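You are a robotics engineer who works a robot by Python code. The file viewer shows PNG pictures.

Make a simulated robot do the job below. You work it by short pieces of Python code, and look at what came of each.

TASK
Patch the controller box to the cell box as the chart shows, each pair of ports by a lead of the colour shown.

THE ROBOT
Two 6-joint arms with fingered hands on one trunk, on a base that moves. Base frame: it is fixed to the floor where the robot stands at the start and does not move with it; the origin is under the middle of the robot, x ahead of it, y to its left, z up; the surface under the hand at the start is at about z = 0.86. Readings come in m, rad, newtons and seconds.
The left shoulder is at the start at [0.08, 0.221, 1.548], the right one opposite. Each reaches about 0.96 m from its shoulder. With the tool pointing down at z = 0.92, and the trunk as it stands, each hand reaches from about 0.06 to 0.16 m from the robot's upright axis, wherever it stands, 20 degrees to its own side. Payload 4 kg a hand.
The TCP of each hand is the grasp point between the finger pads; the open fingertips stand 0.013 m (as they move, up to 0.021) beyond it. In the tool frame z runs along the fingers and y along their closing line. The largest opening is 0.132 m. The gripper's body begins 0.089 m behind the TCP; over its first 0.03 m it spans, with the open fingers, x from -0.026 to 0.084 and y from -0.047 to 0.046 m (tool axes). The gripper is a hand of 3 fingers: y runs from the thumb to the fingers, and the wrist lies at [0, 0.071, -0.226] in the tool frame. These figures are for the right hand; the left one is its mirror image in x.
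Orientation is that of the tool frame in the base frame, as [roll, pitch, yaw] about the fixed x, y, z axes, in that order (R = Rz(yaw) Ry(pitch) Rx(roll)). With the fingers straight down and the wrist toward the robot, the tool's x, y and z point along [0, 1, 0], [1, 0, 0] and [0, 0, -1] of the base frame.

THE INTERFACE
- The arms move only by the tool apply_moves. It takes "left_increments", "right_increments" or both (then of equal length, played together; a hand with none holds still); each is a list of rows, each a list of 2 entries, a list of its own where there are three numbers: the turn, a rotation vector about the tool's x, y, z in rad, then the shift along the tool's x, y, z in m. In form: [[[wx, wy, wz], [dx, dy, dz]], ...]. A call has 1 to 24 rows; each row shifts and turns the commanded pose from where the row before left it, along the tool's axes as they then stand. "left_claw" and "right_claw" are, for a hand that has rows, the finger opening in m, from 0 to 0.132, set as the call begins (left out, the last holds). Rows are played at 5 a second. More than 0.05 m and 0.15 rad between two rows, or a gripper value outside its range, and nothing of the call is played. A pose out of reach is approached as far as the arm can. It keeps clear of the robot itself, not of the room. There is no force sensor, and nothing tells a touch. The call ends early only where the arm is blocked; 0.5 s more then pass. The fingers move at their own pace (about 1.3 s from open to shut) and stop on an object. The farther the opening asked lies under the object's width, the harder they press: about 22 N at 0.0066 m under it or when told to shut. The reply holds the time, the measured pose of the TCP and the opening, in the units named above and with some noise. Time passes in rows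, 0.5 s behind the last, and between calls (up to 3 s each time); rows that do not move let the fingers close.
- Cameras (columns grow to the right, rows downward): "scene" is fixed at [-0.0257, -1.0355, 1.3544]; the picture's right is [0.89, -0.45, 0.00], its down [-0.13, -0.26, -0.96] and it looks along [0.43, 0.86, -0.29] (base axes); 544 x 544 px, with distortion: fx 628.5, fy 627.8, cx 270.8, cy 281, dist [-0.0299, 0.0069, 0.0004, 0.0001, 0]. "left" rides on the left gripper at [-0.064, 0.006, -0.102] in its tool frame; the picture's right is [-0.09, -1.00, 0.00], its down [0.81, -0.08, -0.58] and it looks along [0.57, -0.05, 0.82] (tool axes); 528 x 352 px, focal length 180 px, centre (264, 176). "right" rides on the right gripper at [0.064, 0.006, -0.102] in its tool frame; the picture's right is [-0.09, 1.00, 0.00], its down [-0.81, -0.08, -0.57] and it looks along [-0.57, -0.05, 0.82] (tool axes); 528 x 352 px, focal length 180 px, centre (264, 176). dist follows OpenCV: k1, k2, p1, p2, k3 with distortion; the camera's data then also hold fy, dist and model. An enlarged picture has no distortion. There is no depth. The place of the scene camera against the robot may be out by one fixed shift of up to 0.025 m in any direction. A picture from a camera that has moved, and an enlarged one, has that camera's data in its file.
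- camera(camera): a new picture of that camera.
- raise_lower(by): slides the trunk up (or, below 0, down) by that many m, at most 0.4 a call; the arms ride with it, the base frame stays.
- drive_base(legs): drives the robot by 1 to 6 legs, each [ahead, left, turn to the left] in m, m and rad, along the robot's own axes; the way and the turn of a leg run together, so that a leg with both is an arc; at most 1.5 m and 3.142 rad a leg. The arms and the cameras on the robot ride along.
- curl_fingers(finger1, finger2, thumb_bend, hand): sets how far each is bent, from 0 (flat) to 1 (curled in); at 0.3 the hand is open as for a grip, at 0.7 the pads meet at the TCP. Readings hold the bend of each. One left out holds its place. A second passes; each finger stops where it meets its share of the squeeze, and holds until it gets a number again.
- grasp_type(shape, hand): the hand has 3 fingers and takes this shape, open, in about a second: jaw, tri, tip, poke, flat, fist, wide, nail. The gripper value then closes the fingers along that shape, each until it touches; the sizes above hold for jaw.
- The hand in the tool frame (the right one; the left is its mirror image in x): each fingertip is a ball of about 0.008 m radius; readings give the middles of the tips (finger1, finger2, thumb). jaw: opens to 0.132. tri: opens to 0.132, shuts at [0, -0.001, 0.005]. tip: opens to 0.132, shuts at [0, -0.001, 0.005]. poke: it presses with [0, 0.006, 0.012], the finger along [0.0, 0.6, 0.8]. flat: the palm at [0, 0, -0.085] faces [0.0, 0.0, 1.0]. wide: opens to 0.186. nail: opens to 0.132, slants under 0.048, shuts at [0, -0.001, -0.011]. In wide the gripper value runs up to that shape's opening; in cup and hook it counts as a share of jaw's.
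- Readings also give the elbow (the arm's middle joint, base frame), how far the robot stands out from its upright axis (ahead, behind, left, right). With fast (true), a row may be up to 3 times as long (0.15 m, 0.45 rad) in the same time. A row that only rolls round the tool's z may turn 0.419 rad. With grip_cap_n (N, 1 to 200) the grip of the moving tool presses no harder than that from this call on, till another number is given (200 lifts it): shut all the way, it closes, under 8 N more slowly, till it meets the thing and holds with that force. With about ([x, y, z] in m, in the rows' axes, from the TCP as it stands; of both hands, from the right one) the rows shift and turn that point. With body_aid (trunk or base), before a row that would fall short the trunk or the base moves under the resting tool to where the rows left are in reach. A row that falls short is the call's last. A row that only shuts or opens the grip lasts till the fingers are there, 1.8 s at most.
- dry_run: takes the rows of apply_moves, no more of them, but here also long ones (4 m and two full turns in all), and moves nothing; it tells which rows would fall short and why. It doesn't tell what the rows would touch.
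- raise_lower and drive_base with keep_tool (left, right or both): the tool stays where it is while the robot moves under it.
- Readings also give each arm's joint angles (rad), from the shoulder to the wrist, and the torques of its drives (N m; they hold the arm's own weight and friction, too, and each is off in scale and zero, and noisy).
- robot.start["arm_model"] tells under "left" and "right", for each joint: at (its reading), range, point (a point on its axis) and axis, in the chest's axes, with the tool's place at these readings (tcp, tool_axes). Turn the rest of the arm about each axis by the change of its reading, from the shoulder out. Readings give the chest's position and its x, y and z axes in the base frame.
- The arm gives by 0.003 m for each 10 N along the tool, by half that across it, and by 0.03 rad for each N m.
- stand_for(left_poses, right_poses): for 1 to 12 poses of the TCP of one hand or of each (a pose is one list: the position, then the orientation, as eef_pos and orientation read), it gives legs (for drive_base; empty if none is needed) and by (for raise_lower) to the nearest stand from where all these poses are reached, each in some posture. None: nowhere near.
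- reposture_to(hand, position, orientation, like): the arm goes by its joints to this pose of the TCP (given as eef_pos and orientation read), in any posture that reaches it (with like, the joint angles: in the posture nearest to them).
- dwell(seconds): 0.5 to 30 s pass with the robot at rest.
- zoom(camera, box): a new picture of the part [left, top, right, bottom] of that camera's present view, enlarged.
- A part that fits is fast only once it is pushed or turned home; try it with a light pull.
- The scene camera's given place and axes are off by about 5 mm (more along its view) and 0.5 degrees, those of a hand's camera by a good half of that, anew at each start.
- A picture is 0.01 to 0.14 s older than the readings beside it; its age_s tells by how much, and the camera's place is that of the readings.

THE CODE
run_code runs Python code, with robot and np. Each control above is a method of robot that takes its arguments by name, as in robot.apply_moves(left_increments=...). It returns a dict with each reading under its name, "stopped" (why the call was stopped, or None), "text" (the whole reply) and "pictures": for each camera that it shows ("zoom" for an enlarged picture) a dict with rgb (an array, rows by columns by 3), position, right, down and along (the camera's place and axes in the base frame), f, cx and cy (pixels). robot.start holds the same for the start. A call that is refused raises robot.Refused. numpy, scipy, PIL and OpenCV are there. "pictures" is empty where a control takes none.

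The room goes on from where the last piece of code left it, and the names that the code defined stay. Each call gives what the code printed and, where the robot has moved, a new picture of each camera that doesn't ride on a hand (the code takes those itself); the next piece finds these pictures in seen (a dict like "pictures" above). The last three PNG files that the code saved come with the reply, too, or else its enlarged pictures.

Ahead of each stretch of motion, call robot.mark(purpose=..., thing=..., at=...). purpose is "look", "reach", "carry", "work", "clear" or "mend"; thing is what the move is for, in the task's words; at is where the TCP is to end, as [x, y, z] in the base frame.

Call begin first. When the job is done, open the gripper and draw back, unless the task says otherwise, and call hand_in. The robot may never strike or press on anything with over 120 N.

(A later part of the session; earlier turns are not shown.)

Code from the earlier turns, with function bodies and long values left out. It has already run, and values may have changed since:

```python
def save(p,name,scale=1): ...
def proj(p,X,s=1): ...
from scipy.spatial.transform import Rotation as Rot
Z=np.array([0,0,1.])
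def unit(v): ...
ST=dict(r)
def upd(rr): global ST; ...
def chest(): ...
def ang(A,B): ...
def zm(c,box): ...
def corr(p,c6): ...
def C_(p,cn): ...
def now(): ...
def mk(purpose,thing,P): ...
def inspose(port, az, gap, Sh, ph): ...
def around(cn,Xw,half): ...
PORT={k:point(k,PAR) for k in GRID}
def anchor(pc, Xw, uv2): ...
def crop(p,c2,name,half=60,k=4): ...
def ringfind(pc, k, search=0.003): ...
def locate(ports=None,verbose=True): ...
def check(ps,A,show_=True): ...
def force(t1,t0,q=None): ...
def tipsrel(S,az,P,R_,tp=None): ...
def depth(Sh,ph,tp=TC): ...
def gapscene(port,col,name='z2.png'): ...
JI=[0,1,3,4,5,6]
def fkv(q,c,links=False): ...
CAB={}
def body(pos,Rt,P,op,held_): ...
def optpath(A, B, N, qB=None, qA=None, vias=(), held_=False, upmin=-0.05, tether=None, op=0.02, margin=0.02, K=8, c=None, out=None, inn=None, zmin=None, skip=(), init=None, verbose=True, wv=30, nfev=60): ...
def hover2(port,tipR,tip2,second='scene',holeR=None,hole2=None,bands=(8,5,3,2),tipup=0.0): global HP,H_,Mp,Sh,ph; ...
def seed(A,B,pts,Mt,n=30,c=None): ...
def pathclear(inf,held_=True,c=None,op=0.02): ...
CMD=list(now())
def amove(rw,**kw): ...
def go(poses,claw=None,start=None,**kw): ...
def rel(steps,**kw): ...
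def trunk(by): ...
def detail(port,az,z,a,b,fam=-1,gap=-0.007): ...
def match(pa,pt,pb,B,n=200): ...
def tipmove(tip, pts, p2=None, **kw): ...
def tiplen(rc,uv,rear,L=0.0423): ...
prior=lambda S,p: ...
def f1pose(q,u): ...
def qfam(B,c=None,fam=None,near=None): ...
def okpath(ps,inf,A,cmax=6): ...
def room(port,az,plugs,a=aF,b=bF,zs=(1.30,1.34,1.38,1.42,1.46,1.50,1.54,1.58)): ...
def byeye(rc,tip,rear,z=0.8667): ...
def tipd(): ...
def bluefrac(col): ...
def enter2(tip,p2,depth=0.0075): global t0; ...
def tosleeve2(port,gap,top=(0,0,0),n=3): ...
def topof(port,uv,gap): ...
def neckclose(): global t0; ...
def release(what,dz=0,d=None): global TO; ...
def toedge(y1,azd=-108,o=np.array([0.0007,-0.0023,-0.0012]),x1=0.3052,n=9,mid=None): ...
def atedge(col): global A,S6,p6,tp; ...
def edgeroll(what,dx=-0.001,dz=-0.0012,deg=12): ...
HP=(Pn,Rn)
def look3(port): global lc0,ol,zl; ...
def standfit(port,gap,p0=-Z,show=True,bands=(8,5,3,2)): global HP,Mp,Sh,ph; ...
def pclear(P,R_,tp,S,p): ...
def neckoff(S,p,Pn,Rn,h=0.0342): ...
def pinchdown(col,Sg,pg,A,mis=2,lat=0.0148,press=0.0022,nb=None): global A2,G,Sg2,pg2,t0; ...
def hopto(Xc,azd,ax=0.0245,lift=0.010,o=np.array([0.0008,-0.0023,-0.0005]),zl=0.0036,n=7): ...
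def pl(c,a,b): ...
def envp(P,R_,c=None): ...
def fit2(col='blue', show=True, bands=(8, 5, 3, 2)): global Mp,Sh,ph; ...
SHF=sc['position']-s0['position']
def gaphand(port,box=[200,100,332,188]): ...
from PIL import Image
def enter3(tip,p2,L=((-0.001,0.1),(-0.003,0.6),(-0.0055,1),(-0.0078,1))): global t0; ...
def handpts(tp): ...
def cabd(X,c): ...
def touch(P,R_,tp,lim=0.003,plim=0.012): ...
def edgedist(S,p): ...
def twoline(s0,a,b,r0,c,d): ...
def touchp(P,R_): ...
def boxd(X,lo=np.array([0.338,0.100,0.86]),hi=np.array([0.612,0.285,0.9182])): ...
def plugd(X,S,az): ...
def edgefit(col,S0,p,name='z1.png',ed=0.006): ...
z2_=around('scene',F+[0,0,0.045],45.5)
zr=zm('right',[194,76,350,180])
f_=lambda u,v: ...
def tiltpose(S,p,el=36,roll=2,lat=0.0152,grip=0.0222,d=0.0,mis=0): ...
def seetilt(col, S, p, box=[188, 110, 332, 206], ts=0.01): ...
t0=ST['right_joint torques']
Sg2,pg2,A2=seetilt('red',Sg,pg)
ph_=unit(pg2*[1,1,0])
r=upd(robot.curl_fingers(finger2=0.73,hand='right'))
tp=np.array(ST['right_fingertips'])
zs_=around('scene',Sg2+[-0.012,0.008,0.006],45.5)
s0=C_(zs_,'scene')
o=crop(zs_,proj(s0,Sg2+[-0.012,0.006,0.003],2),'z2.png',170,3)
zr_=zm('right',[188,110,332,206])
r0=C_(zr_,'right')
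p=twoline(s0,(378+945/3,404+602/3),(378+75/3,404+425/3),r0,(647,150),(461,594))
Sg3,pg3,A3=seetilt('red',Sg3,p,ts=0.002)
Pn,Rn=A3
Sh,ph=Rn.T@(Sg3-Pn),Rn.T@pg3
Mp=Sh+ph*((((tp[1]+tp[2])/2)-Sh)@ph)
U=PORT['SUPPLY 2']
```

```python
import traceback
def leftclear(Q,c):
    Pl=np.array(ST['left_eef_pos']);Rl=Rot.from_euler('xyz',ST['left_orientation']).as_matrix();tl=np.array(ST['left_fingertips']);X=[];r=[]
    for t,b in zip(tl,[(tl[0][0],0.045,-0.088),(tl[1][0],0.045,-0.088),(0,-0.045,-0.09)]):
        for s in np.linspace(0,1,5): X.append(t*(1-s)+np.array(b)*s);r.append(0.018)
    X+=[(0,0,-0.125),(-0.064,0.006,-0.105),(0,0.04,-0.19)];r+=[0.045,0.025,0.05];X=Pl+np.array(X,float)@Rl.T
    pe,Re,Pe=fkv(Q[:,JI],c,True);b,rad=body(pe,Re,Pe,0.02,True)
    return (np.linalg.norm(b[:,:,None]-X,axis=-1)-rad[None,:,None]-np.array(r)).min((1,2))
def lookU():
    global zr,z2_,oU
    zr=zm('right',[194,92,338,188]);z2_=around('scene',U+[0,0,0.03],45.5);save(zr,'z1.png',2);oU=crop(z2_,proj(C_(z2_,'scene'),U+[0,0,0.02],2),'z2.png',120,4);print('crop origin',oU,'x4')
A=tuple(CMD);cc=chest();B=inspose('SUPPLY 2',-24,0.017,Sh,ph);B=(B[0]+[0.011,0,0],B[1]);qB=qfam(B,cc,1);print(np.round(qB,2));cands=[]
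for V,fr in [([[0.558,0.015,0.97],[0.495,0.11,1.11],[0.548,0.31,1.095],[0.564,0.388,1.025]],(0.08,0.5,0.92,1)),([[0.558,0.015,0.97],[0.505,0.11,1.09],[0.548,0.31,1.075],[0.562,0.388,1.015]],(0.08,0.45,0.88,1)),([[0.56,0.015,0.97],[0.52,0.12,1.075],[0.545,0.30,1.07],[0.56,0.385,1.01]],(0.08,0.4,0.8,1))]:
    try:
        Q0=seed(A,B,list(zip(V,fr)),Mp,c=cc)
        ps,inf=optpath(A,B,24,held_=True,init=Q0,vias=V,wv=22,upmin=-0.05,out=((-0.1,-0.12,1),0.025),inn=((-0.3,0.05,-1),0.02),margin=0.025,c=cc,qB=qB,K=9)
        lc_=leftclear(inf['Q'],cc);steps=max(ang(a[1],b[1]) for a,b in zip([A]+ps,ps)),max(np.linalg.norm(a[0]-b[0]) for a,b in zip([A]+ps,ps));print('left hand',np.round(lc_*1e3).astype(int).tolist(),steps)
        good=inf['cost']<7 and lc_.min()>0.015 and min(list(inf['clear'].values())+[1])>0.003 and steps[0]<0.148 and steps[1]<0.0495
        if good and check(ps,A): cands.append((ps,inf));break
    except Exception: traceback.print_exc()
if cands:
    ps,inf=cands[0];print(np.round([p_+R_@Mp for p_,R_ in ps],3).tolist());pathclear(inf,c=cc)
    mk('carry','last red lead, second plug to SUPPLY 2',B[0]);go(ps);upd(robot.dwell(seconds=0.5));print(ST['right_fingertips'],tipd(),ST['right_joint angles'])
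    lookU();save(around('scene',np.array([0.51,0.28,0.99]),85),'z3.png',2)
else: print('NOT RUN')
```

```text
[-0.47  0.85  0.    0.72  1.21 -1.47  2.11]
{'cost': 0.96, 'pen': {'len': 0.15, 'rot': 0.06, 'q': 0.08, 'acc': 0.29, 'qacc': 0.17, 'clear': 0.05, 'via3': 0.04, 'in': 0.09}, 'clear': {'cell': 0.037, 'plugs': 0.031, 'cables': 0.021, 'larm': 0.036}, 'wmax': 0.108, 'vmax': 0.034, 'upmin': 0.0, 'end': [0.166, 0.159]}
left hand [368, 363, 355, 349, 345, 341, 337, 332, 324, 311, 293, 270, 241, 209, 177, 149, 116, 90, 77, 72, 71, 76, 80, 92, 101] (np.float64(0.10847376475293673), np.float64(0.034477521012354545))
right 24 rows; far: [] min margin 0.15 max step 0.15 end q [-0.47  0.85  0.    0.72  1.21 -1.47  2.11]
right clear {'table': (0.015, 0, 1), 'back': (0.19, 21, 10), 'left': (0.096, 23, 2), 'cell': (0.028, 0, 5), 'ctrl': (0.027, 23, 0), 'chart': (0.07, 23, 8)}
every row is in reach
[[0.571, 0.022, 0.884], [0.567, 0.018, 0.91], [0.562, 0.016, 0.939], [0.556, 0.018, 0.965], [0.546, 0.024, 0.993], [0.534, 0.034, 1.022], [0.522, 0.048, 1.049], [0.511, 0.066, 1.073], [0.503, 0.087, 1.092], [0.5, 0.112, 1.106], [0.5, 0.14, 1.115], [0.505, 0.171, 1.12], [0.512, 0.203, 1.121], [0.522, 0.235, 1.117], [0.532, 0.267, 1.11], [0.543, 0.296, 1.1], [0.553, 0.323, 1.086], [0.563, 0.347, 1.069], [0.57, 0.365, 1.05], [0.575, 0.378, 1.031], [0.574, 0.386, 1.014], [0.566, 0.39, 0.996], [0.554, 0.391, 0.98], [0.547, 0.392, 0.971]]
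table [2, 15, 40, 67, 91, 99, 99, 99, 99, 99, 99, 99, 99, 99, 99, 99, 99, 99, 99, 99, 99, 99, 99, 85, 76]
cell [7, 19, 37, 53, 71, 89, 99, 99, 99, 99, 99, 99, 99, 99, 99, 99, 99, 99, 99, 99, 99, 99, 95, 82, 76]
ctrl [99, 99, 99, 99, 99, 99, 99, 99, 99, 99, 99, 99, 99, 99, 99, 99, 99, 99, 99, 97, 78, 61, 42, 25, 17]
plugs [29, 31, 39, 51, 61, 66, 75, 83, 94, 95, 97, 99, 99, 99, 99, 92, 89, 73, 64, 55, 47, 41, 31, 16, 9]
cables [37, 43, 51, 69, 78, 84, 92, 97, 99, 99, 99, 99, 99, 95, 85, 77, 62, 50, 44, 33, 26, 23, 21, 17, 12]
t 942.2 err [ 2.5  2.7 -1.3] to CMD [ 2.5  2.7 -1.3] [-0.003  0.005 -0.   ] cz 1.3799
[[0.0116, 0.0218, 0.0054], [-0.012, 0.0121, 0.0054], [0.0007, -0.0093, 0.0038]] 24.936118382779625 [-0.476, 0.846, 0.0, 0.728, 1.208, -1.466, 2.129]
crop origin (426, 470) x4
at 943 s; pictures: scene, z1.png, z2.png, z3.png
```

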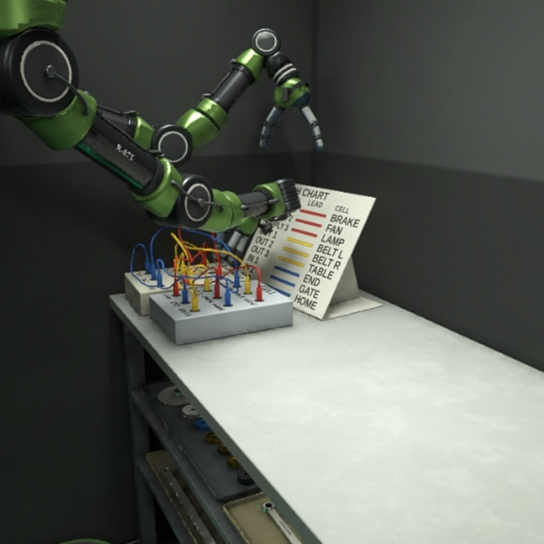

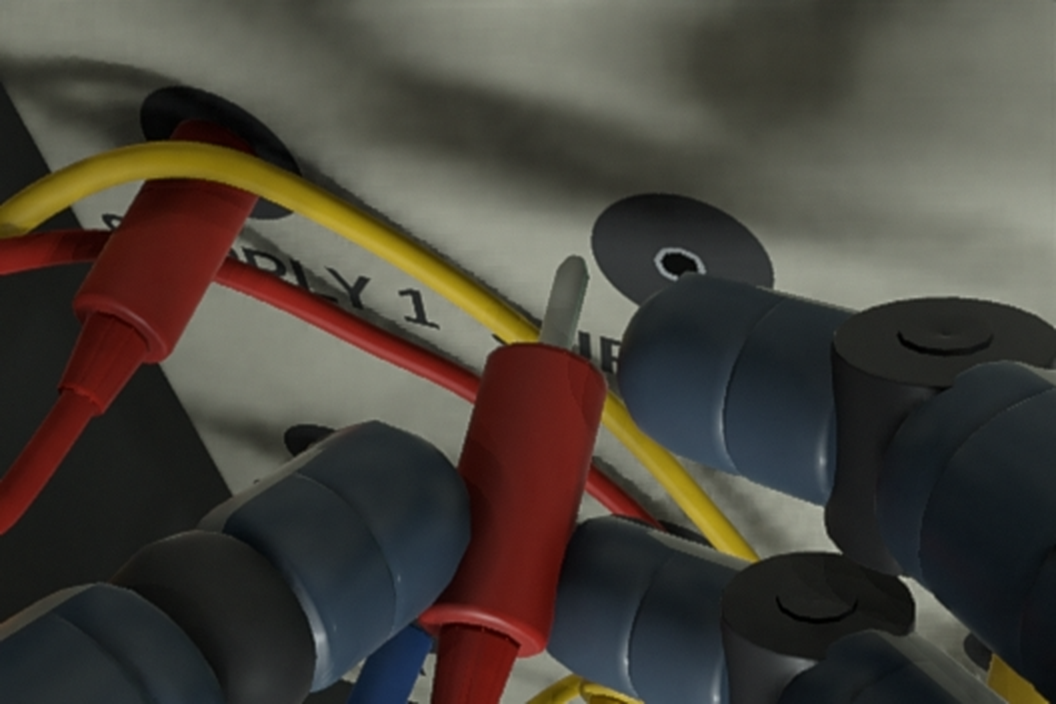

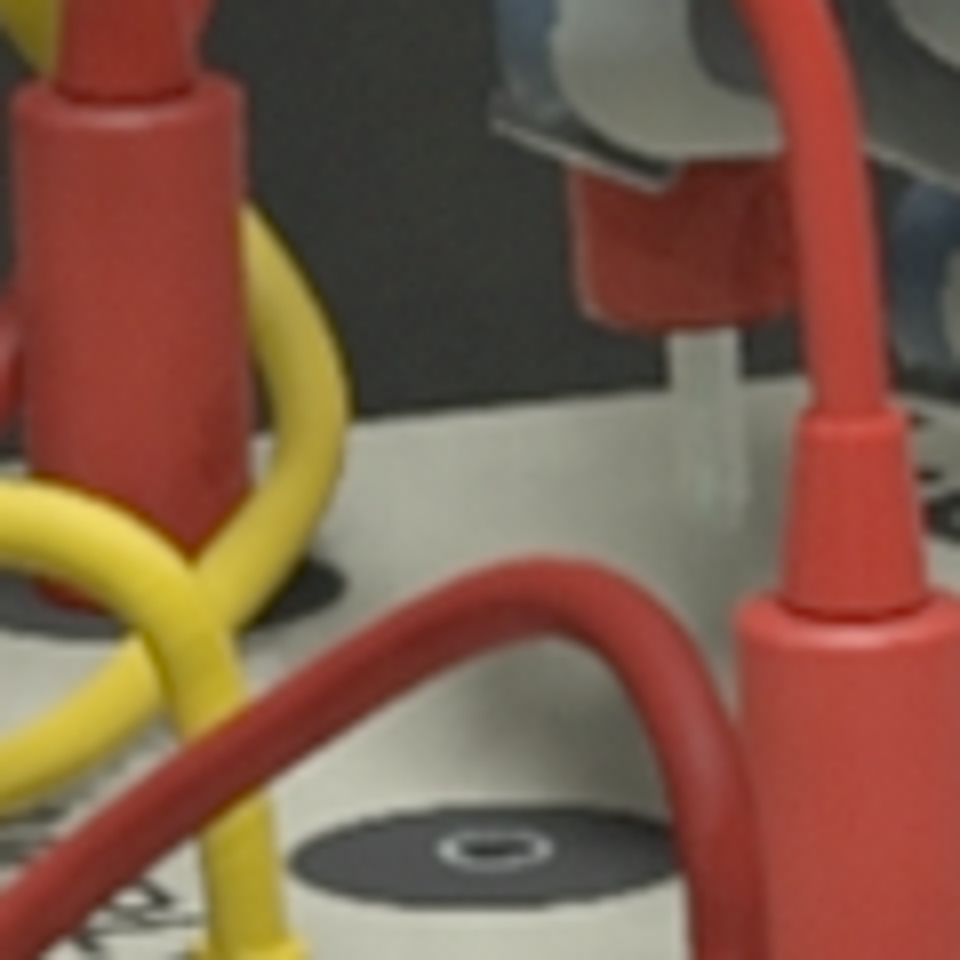

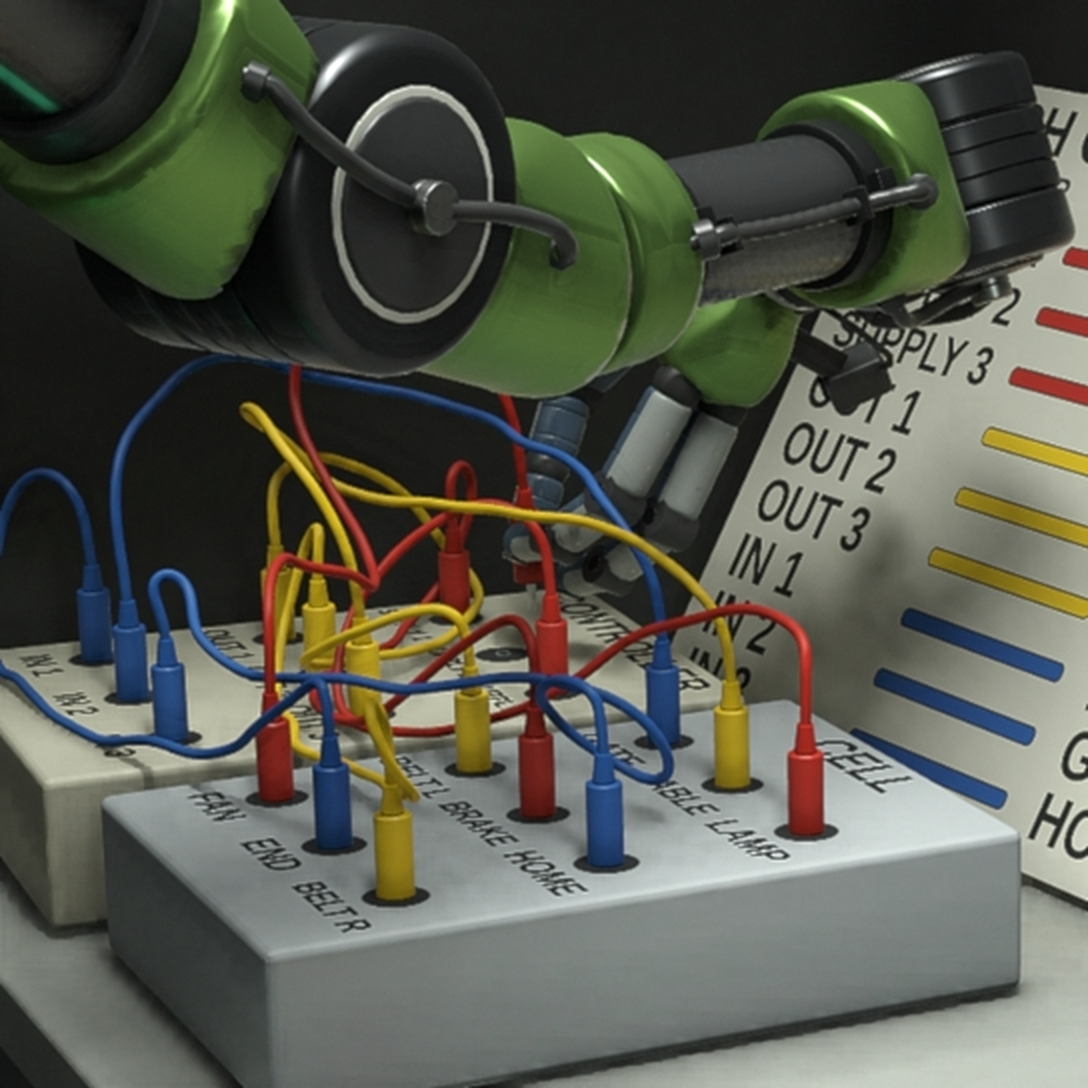

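```python
keep=(Sh.copy(),ph.copy(),Mp.copy())
tip,p2=hover2('SUPPLY 2',(576,256),(426+716/4,470+556/4),holeR=np.array([680.,265.]),hole2=np.array([426+494/4,470+848/4]),bands=(14,8,5,3,2))
Image.open('z1.png').save('z3.png');print('in-hand change',np.round((Sh-keep[0])*1e3,1),np.degrees(np.arccos(min(1,ph@keep[1]))))
if 0.007<tip[0]<0.019 and abs(tip[1])<0.008 and 0.010<tip[2]<0.022 and p2[2]<-0.985:
    pts=[tip*[0.8,0.8,0.85],tip*[0.45,0.45,0.58],tip*[0.12,0.12,0.33],np.array([0,0,0.0028])]
    mk('work','plug into SUPPLY 2',CMD[0]+pts[-1]-tip);t0=ST['right_joint torques'];tip=tipmove(tip,pts,p2);upd(robot.dwell(seconds=0.5));print(tipd(),ST['right_joint angles'])
else: print('NOT RUN')
lookU()
```

```text
ports ['BELT L', 'SUPPLY 2', 'SUPPLY 3'] [ 0.0009 -0.0009  0.      0.0003  0.0001  0.0006] res 0.5
tip by eye [15.2362  6.3787 13.0099] 0.5
tip [15.5237  6.3612 13.4619] p [ 0.0965  0.1108 -0.9891] fit 0.33 [[39, 9, 33], [21, 0, 28]] d,grip,angle [-0.4 20.4 39. ] finger 1 over shoulder -4.1
in-hand change [ 1.8 -1.4 -0.4] 8.86551478736634
t 944.1 err [ 0.8  1.  -1.7] to CMD [ 0.8  1.  -1.7] [-0.003  0.006 -0.   ] cz 1.3798
[[0.0116, 0.0218, 0.0054], [-0.012, 0.0121, 0.0054], [0.0007, -0.0093, 0.0038]]
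24.936118382779625 [-0.492, 0.895, 0.0, 0.614, 1.148, -1.478, 2.203]
crop origin (426, 470) x4
at 945 s; pictures: scene, z3.png, z1.png, z2.png
```

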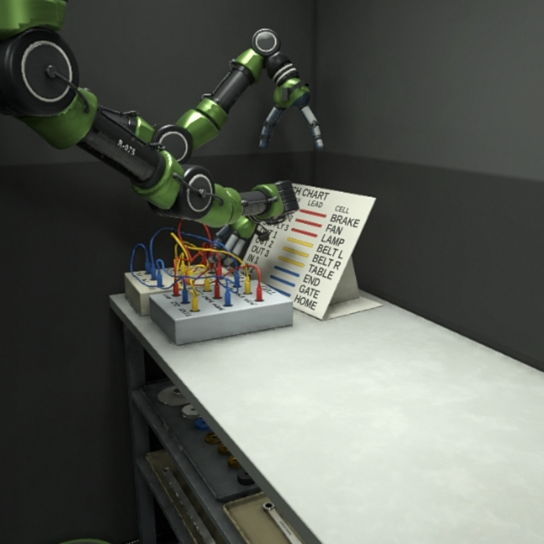

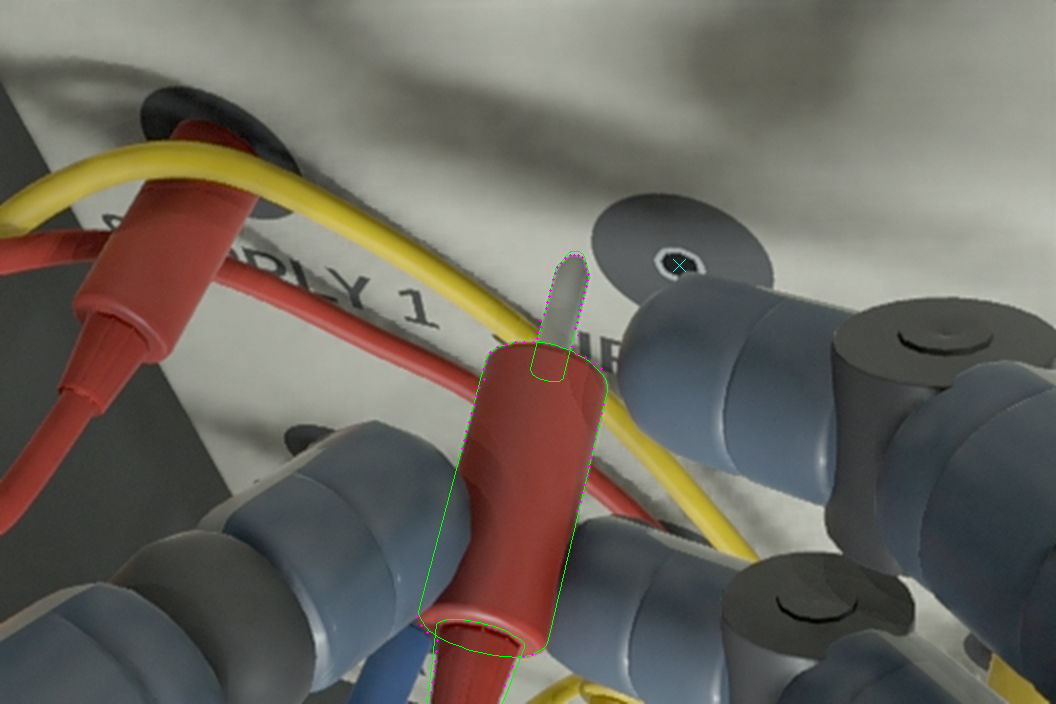

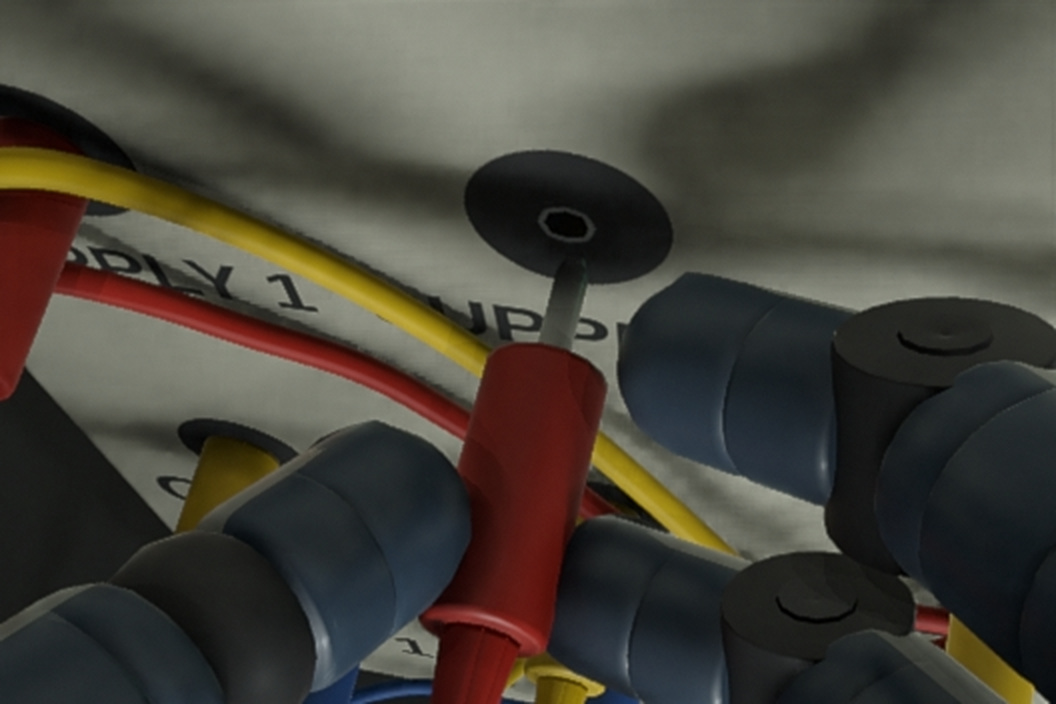

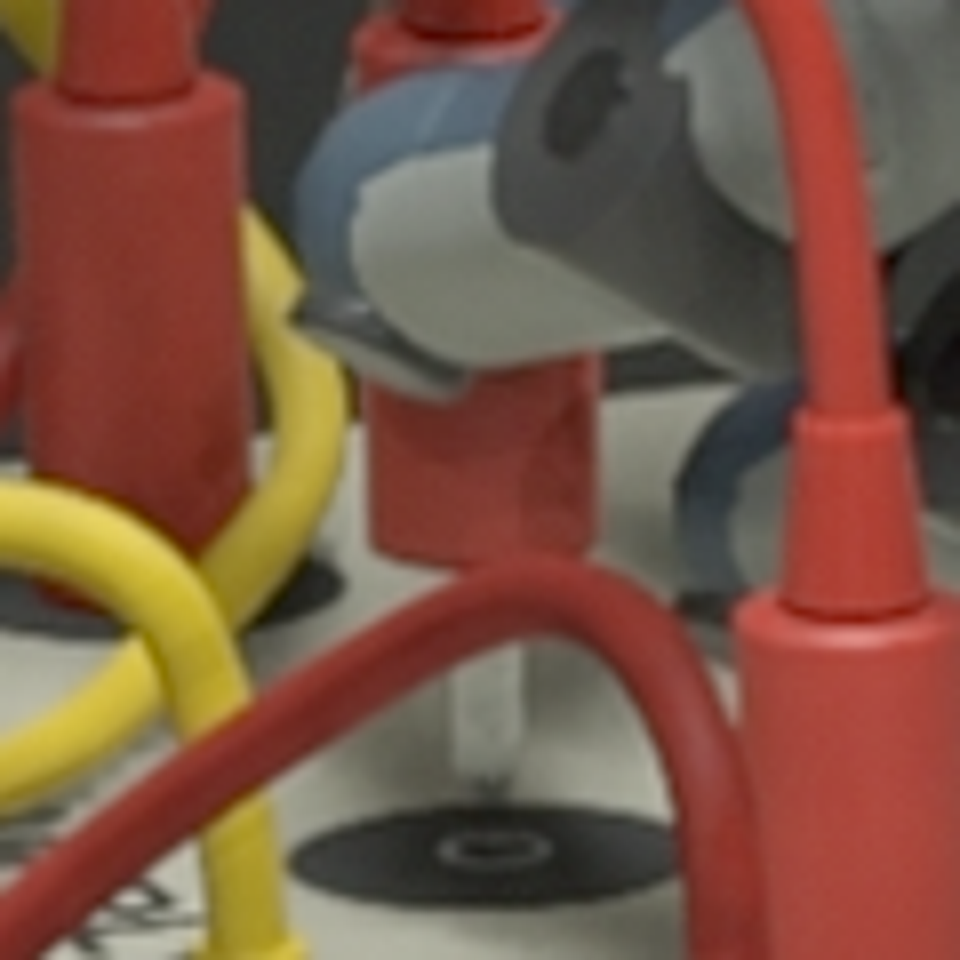

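```python
h2=np.array([426+494/4,470+848/4])
def ringR():
    c6,zw=locate(verbose=False);f_=ringfind(corr(C_(zr,'right'),c6),'SUPPLY 2',0.004);print('ring',f_);return f_
f0=ringR();bias=np.array([567.,224.])-f0[0];print('bias',bias)
if np.linalg.norm(bias)>7: bias=np.zeros(2)
tip,p2=hover2('SUPPLY 2',(577,257),(426+490/4,470+797/4),holeR=np.array([567.,224.]),hole2=h2,bands=(8,5,3,2))
go_=np.linalg.norm(tip[:2])<0.004 and 0.001<tip[2]<0.006 and p2[2]<-0.995
if go_ and np.linalg.norm(tip[:2])>0.0009:
    tip=tipmove(tip,[tip*[0.4,0.4,1],np.array([0,0,0.0023])],unit(p2*[0.7,0.7,1]));upd(robot.dwell(seconds=0.5));lookU();f1=ringR();sc=anchor(C_(z2_,'scene'),U,h2);est=np.array(tip,float)
    for k in range(3): est,p2=hover2('SUPPLY 2',(577,257),tuple(proj(sc,U+est,2)),holeR=f1[0]+bias,hole2=h2,bands=(8,5,3,2))
    tip=est;go_=f1[1]>0.6 and np.linalg.norm(tip[:2])<0.0014 and 0.0008<tip[2]<0.0045 and p2[2]<-0.997
Image.open('z1.png').save('z3.png')
if go_:
    mk('work','plug into SUPPLY 2',CMD[0]-Z*0.0102);enter2(tip,unit(p2*[0.6,0.6,1]),0.0076);upd(robot.dwell(seconds=0.5));print(tipd(),(now()[0]-CMD[0])*1e3)
else: print('NOT ENTERED')
lookU()
```

```text
ring (array([567.2584, 221.6896]), np.float64(0.9722222222222222))
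bias [-0.2584  2.3104]
ports ['BELT L', 'SUPPLY 2', 'SUPPLY 3'] [ 0.0009 -0.0008  0.      0.0001  0.0002  0.0006] res 0.4
tip by eye [-0.7896 -1.6951  3.2996] 0.0
tip [-0.7863 -1.5542  3.0983] p [-0.0036  0.0107 -0.9999] fit 0.36 [[38, 8, 31], [27, 0, 31]] d,grip,angle [-0.4 20.3 38.4] finger 1 over shoulder -3.9
t 945.3 err [ 0.7  2.8 -0.9] to CMD [ 0.7  2.8 -0.9] [-0.007  0.005 -0.   ] cz 1.3799
[[0.0116, 0.0218, 0.0054], [-0.012, 0.0121, 0.0054], [0.0007, -0.0093, 0.0038]]
crop origin (426, 470) x4
ring (array([581.5917, 235.4705]), np.float64(0.9583333333333334))
ports ['BELT L', 'SUPPLY 2', 'SUPPLY 3'] [ 0.0012 -0.001   0.0011  0.0003 -0.0004  0.0004] res 0.4
tip by eye [-0.0877  0.0019  2.3308] 0.0
tip [ 0.5469 -0.0636  2.4108] p [-0.0092 -0.005  -0.9999] fit 0.33 [[37, 8, 31], [27, 0, 31]] d,grip,angle [-0.7 20.3 38.2] finger 1 over shoulder -3.9
ports ['BELT L', 'SUPPLY 2', 'SUPPLY 3'] [ 0.0012 -0.001   0.0011  0.0003 -0.0004  0.0004] res 0.4
tip by eye [ 0.3744 -0.1449  2.5474] 0.1
tip [ 0.6439 -0.0911  2.4688] p [-0.0064 -0.006  -1.    ] fit 0.34 [[36, 9, 32], [27, 0, 31]] d,grip,angle [-0.7 20.3 38.3] finger 1 over shoulder -4.0
ports ['BELT L', 'SUPPLY 2', 'SUPPLY 3'] [ 0.0012 -0.001   0.0011  0.0003 -0.0004  0.0004] res 0.4
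tip by eye [ 0.4697 -0.1709  2.6082] 0.1
tip [ 0.6875 -0.1025  2.5033] p [-0.004  -0.0064 -1.    ] fit 0.34 [[36, 9, 32], [27, 0, 31]] d,grip,angle [-0.7 20.2 38.5] finger 1 over shoulder -4.1
t 947.1 err [1.6 1.2 1.3] to CMD [1.6 1.2 1.3] [-0.004  0.005 -0.001] cz 1.3799
[[0.0116, 0.0218, 0.0054], [-0.012, 0.0121, 0.0054], [0.0007, -0.0093, 0.0038]] [ 0.2968  0.4493 -2.7611]
24.936118382779625 [2.0002 2.411  0.4294]
crop origin (426, 470) x4
at 948 s; pictures: scene, z3.png, z1.png, z2.png
```

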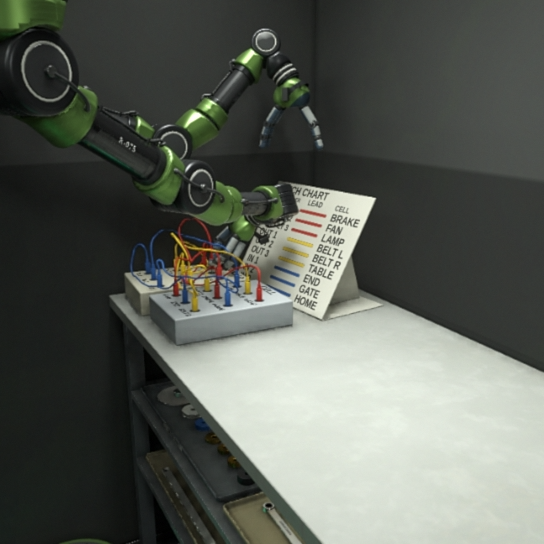

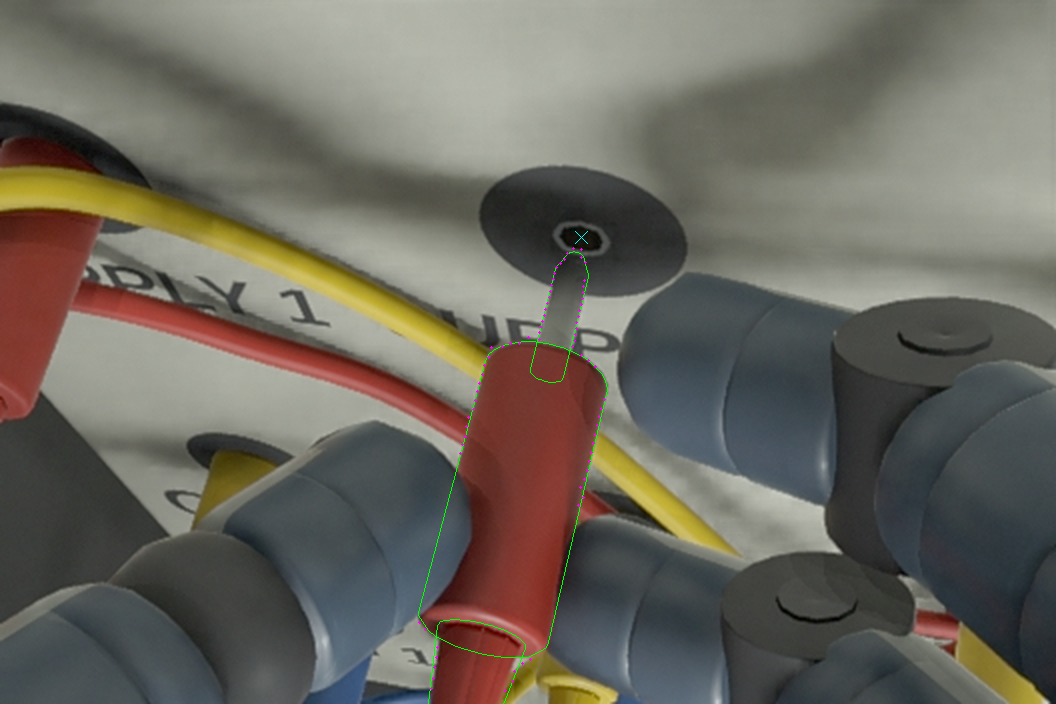

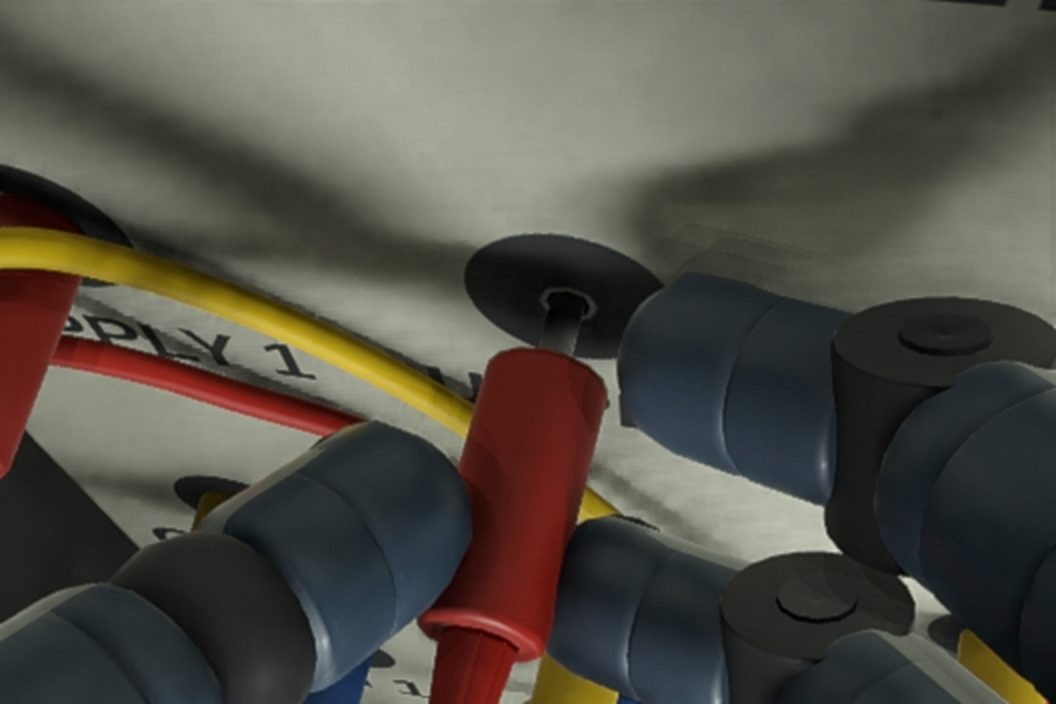

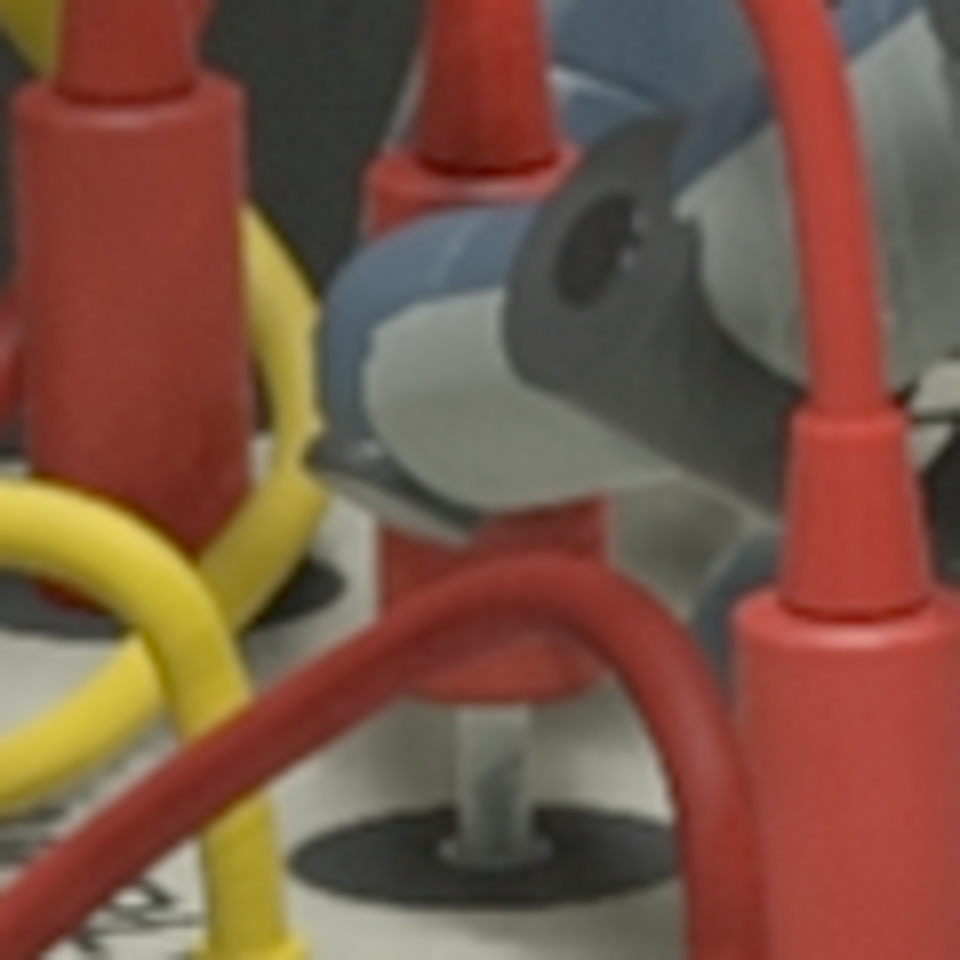

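```python
import inspect, dis, traceback
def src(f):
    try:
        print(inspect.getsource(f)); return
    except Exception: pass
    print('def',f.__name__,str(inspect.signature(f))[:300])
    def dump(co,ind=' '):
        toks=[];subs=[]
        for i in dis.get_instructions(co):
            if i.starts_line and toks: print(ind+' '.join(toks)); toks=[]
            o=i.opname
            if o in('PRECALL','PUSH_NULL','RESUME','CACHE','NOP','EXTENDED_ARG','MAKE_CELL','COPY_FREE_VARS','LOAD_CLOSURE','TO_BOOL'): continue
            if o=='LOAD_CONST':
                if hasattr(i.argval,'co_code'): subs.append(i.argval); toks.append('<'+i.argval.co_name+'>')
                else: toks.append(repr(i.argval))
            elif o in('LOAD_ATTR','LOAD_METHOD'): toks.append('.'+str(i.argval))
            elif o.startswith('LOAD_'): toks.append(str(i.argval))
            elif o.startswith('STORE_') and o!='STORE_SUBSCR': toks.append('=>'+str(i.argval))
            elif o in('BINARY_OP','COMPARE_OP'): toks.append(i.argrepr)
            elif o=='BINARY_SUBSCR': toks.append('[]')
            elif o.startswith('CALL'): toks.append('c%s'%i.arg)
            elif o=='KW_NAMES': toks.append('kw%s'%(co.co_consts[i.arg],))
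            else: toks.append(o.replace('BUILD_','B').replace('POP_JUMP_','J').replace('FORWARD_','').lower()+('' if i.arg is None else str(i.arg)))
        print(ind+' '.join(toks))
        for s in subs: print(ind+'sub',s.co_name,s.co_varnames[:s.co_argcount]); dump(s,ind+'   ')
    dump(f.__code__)
def gmm(port,col):
    g=gapscene(port,col); print('gapscene raw',g if np.isscalar(g) else str(g)[:200])
    v=float(g) if np.isscalar(g) else float(np.ravel(g[0])[0])
    return v*1000 if abs(v)<0.03 else v
stage=0
try:
    mk('work','red plug in SUPPLY 2',np.array(CMD[0])+[0,0,-0.0034])
    rel([[0,0,-0.0018],[0,0,-0.0016]])
    upd(robot.dwell(seconds=0.5)); stage=1
    print('meas-CMD',np.round((np.array(now()[0])-CMD[0])*1000,1))
except Exception: traceback.print_exc()
try:
    gS=gmm('SUPPLY 2','red'); print('gap mm',gS)
    if stage==1 and 5.3<gS<7.6:
        gap=gS/1000
        tosleeve2('SUPPLY 2',gap+0.0022); stage=2
        upd(robot.dwell(seconds=0.5))
        S2,p2=standfit('SUPPLY 2',gap,p0=-Z,bands=(10,6,3,2)); stage=3
        dv,u_,n_=neckoff(S2,p2,*HP); print('dv',dv,'u',u_,'n',n_,'S2-U',np.round((S2-U)*1000,1),'p2',p2); stage=4
    else:
        lookU()
except Exception:
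    traceback.print_exc()
    try: lookU()
    except Exception: traceback.print_exc()
print('stage',stage)
for f in (standfit,neckoff,tosleeve2,gapscene,release,force,trunk):
    try: src(f)
    except Exception as e: print('src fail',e)
```

```text
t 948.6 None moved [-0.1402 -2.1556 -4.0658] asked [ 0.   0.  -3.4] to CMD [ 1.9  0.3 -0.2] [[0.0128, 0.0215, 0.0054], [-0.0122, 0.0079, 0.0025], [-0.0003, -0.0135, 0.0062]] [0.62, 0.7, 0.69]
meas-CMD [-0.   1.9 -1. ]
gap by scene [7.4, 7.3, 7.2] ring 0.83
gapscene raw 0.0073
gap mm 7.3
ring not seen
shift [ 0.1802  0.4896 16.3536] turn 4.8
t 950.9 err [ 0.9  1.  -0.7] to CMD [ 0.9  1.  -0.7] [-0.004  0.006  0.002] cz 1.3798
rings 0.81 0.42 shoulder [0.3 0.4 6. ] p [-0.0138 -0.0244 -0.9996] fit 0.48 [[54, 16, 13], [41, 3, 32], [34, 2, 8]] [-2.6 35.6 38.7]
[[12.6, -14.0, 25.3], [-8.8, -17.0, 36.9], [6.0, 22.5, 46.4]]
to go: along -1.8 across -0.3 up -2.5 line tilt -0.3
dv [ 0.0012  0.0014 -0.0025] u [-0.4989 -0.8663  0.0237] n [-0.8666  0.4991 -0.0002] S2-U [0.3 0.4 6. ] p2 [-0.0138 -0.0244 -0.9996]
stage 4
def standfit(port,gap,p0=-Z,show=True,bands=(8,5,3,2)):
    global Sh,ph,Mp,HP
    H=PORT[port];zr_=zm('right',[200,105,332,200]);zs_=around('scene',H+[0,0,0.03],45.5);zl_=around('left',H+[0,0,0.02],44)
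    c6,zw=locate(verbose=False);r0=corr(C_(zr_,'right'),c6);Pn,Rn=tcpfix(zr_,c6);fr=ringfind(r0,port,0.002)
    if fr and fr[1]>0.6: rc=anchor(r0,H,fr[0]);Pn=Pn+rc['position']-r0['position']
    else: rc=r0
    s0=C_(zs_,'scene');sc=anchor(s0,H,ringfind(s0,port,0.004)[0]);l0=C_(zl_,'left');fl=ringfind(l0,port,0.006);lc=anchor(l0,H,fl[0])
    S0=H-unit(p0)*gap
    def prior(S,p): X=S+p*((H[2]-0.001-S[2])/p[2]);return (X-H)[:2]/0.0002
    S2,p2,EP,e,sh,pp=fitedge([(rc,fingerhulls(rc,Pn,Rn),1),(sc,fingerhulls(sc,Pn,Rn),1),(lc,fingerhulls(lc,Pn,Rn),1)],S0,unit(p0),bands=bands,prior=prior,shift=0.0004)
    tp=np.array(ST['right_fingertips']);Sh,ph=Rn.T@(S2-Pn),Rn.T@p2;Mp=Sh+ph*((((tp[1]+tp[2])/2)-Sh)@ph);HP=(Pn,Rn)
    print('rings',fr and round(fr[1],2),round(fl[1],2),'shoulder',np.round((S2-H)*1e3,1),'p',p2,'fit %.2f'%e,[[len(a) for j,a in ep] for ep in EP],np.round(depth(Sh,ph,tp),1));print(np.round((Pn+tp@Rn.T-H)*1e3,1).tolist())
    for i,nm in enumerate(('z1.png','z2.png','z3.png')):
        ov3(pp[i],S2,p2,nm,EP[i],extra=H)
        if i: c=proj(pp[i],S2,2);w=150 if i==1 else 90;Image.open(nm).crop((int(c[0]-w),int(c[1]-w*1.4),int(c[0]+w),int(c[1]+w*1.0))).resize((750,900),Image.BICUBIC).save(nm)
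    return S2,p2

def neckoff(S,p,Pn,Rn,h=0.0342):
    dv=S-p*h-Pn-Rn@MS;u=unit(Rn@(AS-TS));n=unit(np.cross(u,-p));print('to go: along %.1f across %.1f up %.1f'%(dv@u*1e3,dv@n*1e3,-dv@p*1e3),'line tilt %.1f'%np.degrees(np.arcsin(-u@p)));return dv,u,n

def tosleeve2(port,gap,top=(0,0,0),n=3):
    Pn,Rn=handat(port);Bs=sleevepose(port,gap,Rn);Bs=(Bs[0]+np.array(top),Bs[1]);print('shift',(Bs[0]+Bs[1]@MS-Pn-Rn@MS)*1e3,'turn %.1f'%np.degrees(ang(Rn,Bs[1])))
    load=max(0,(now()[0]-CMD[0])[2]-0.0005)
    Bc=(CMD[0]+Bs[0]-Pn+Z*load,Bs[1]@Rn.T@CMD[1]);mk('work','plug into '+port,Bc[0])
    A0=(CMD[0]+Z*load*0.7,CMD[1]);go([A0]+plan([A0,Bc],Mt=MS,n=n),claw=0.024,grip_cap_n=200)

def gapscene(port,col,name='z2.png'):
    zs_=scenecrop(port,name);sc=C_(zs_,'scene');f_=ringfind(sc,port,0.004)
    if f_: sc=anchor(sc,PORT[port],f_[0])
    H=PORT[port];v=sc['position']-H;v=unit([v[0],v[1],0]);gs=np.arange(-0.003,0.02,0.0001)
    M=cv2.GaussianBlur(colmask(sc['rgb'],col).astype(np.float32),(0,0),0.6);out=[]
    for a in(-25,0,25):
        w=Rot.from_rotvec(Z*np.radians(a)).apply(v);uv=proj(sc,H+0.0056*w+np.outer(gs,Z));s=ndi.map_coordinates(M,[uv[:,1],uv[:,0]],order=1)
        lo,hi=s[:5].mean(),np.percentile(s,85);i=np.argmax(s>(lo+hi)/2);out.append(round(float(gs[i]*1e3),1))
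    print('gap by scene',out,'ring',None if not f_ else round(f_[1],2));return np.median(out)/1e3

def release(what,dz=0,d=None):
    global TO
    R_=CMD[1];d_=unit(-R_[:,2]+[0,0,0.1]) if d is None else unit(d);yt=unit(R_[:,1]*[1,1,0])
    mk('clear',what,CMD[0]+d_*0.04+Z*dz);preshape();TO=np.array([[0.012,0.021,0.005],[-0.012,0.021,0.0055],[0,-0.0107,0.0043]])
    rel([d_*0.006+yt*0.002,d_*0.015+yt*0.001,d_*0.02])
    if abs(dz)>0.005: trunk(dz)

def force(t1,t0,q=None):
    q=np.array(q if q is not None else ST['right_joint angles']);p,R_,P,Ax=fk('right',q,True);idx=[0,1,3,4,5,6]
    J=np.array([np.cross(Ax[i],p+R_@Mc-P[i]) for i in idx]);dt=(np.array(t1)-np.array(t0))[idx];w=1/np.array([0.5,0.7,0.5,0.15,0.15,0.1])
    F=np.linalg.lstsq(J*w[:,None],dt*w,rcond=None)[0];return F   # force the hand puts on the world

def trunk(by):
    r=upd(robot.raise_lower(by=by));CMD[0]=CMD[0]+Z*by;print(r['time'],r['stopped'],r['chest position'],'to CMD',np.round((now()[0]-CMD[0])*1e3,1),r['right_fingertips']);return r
at 951 s; pictures: scene, z1.png, z2.png, z3.png
```

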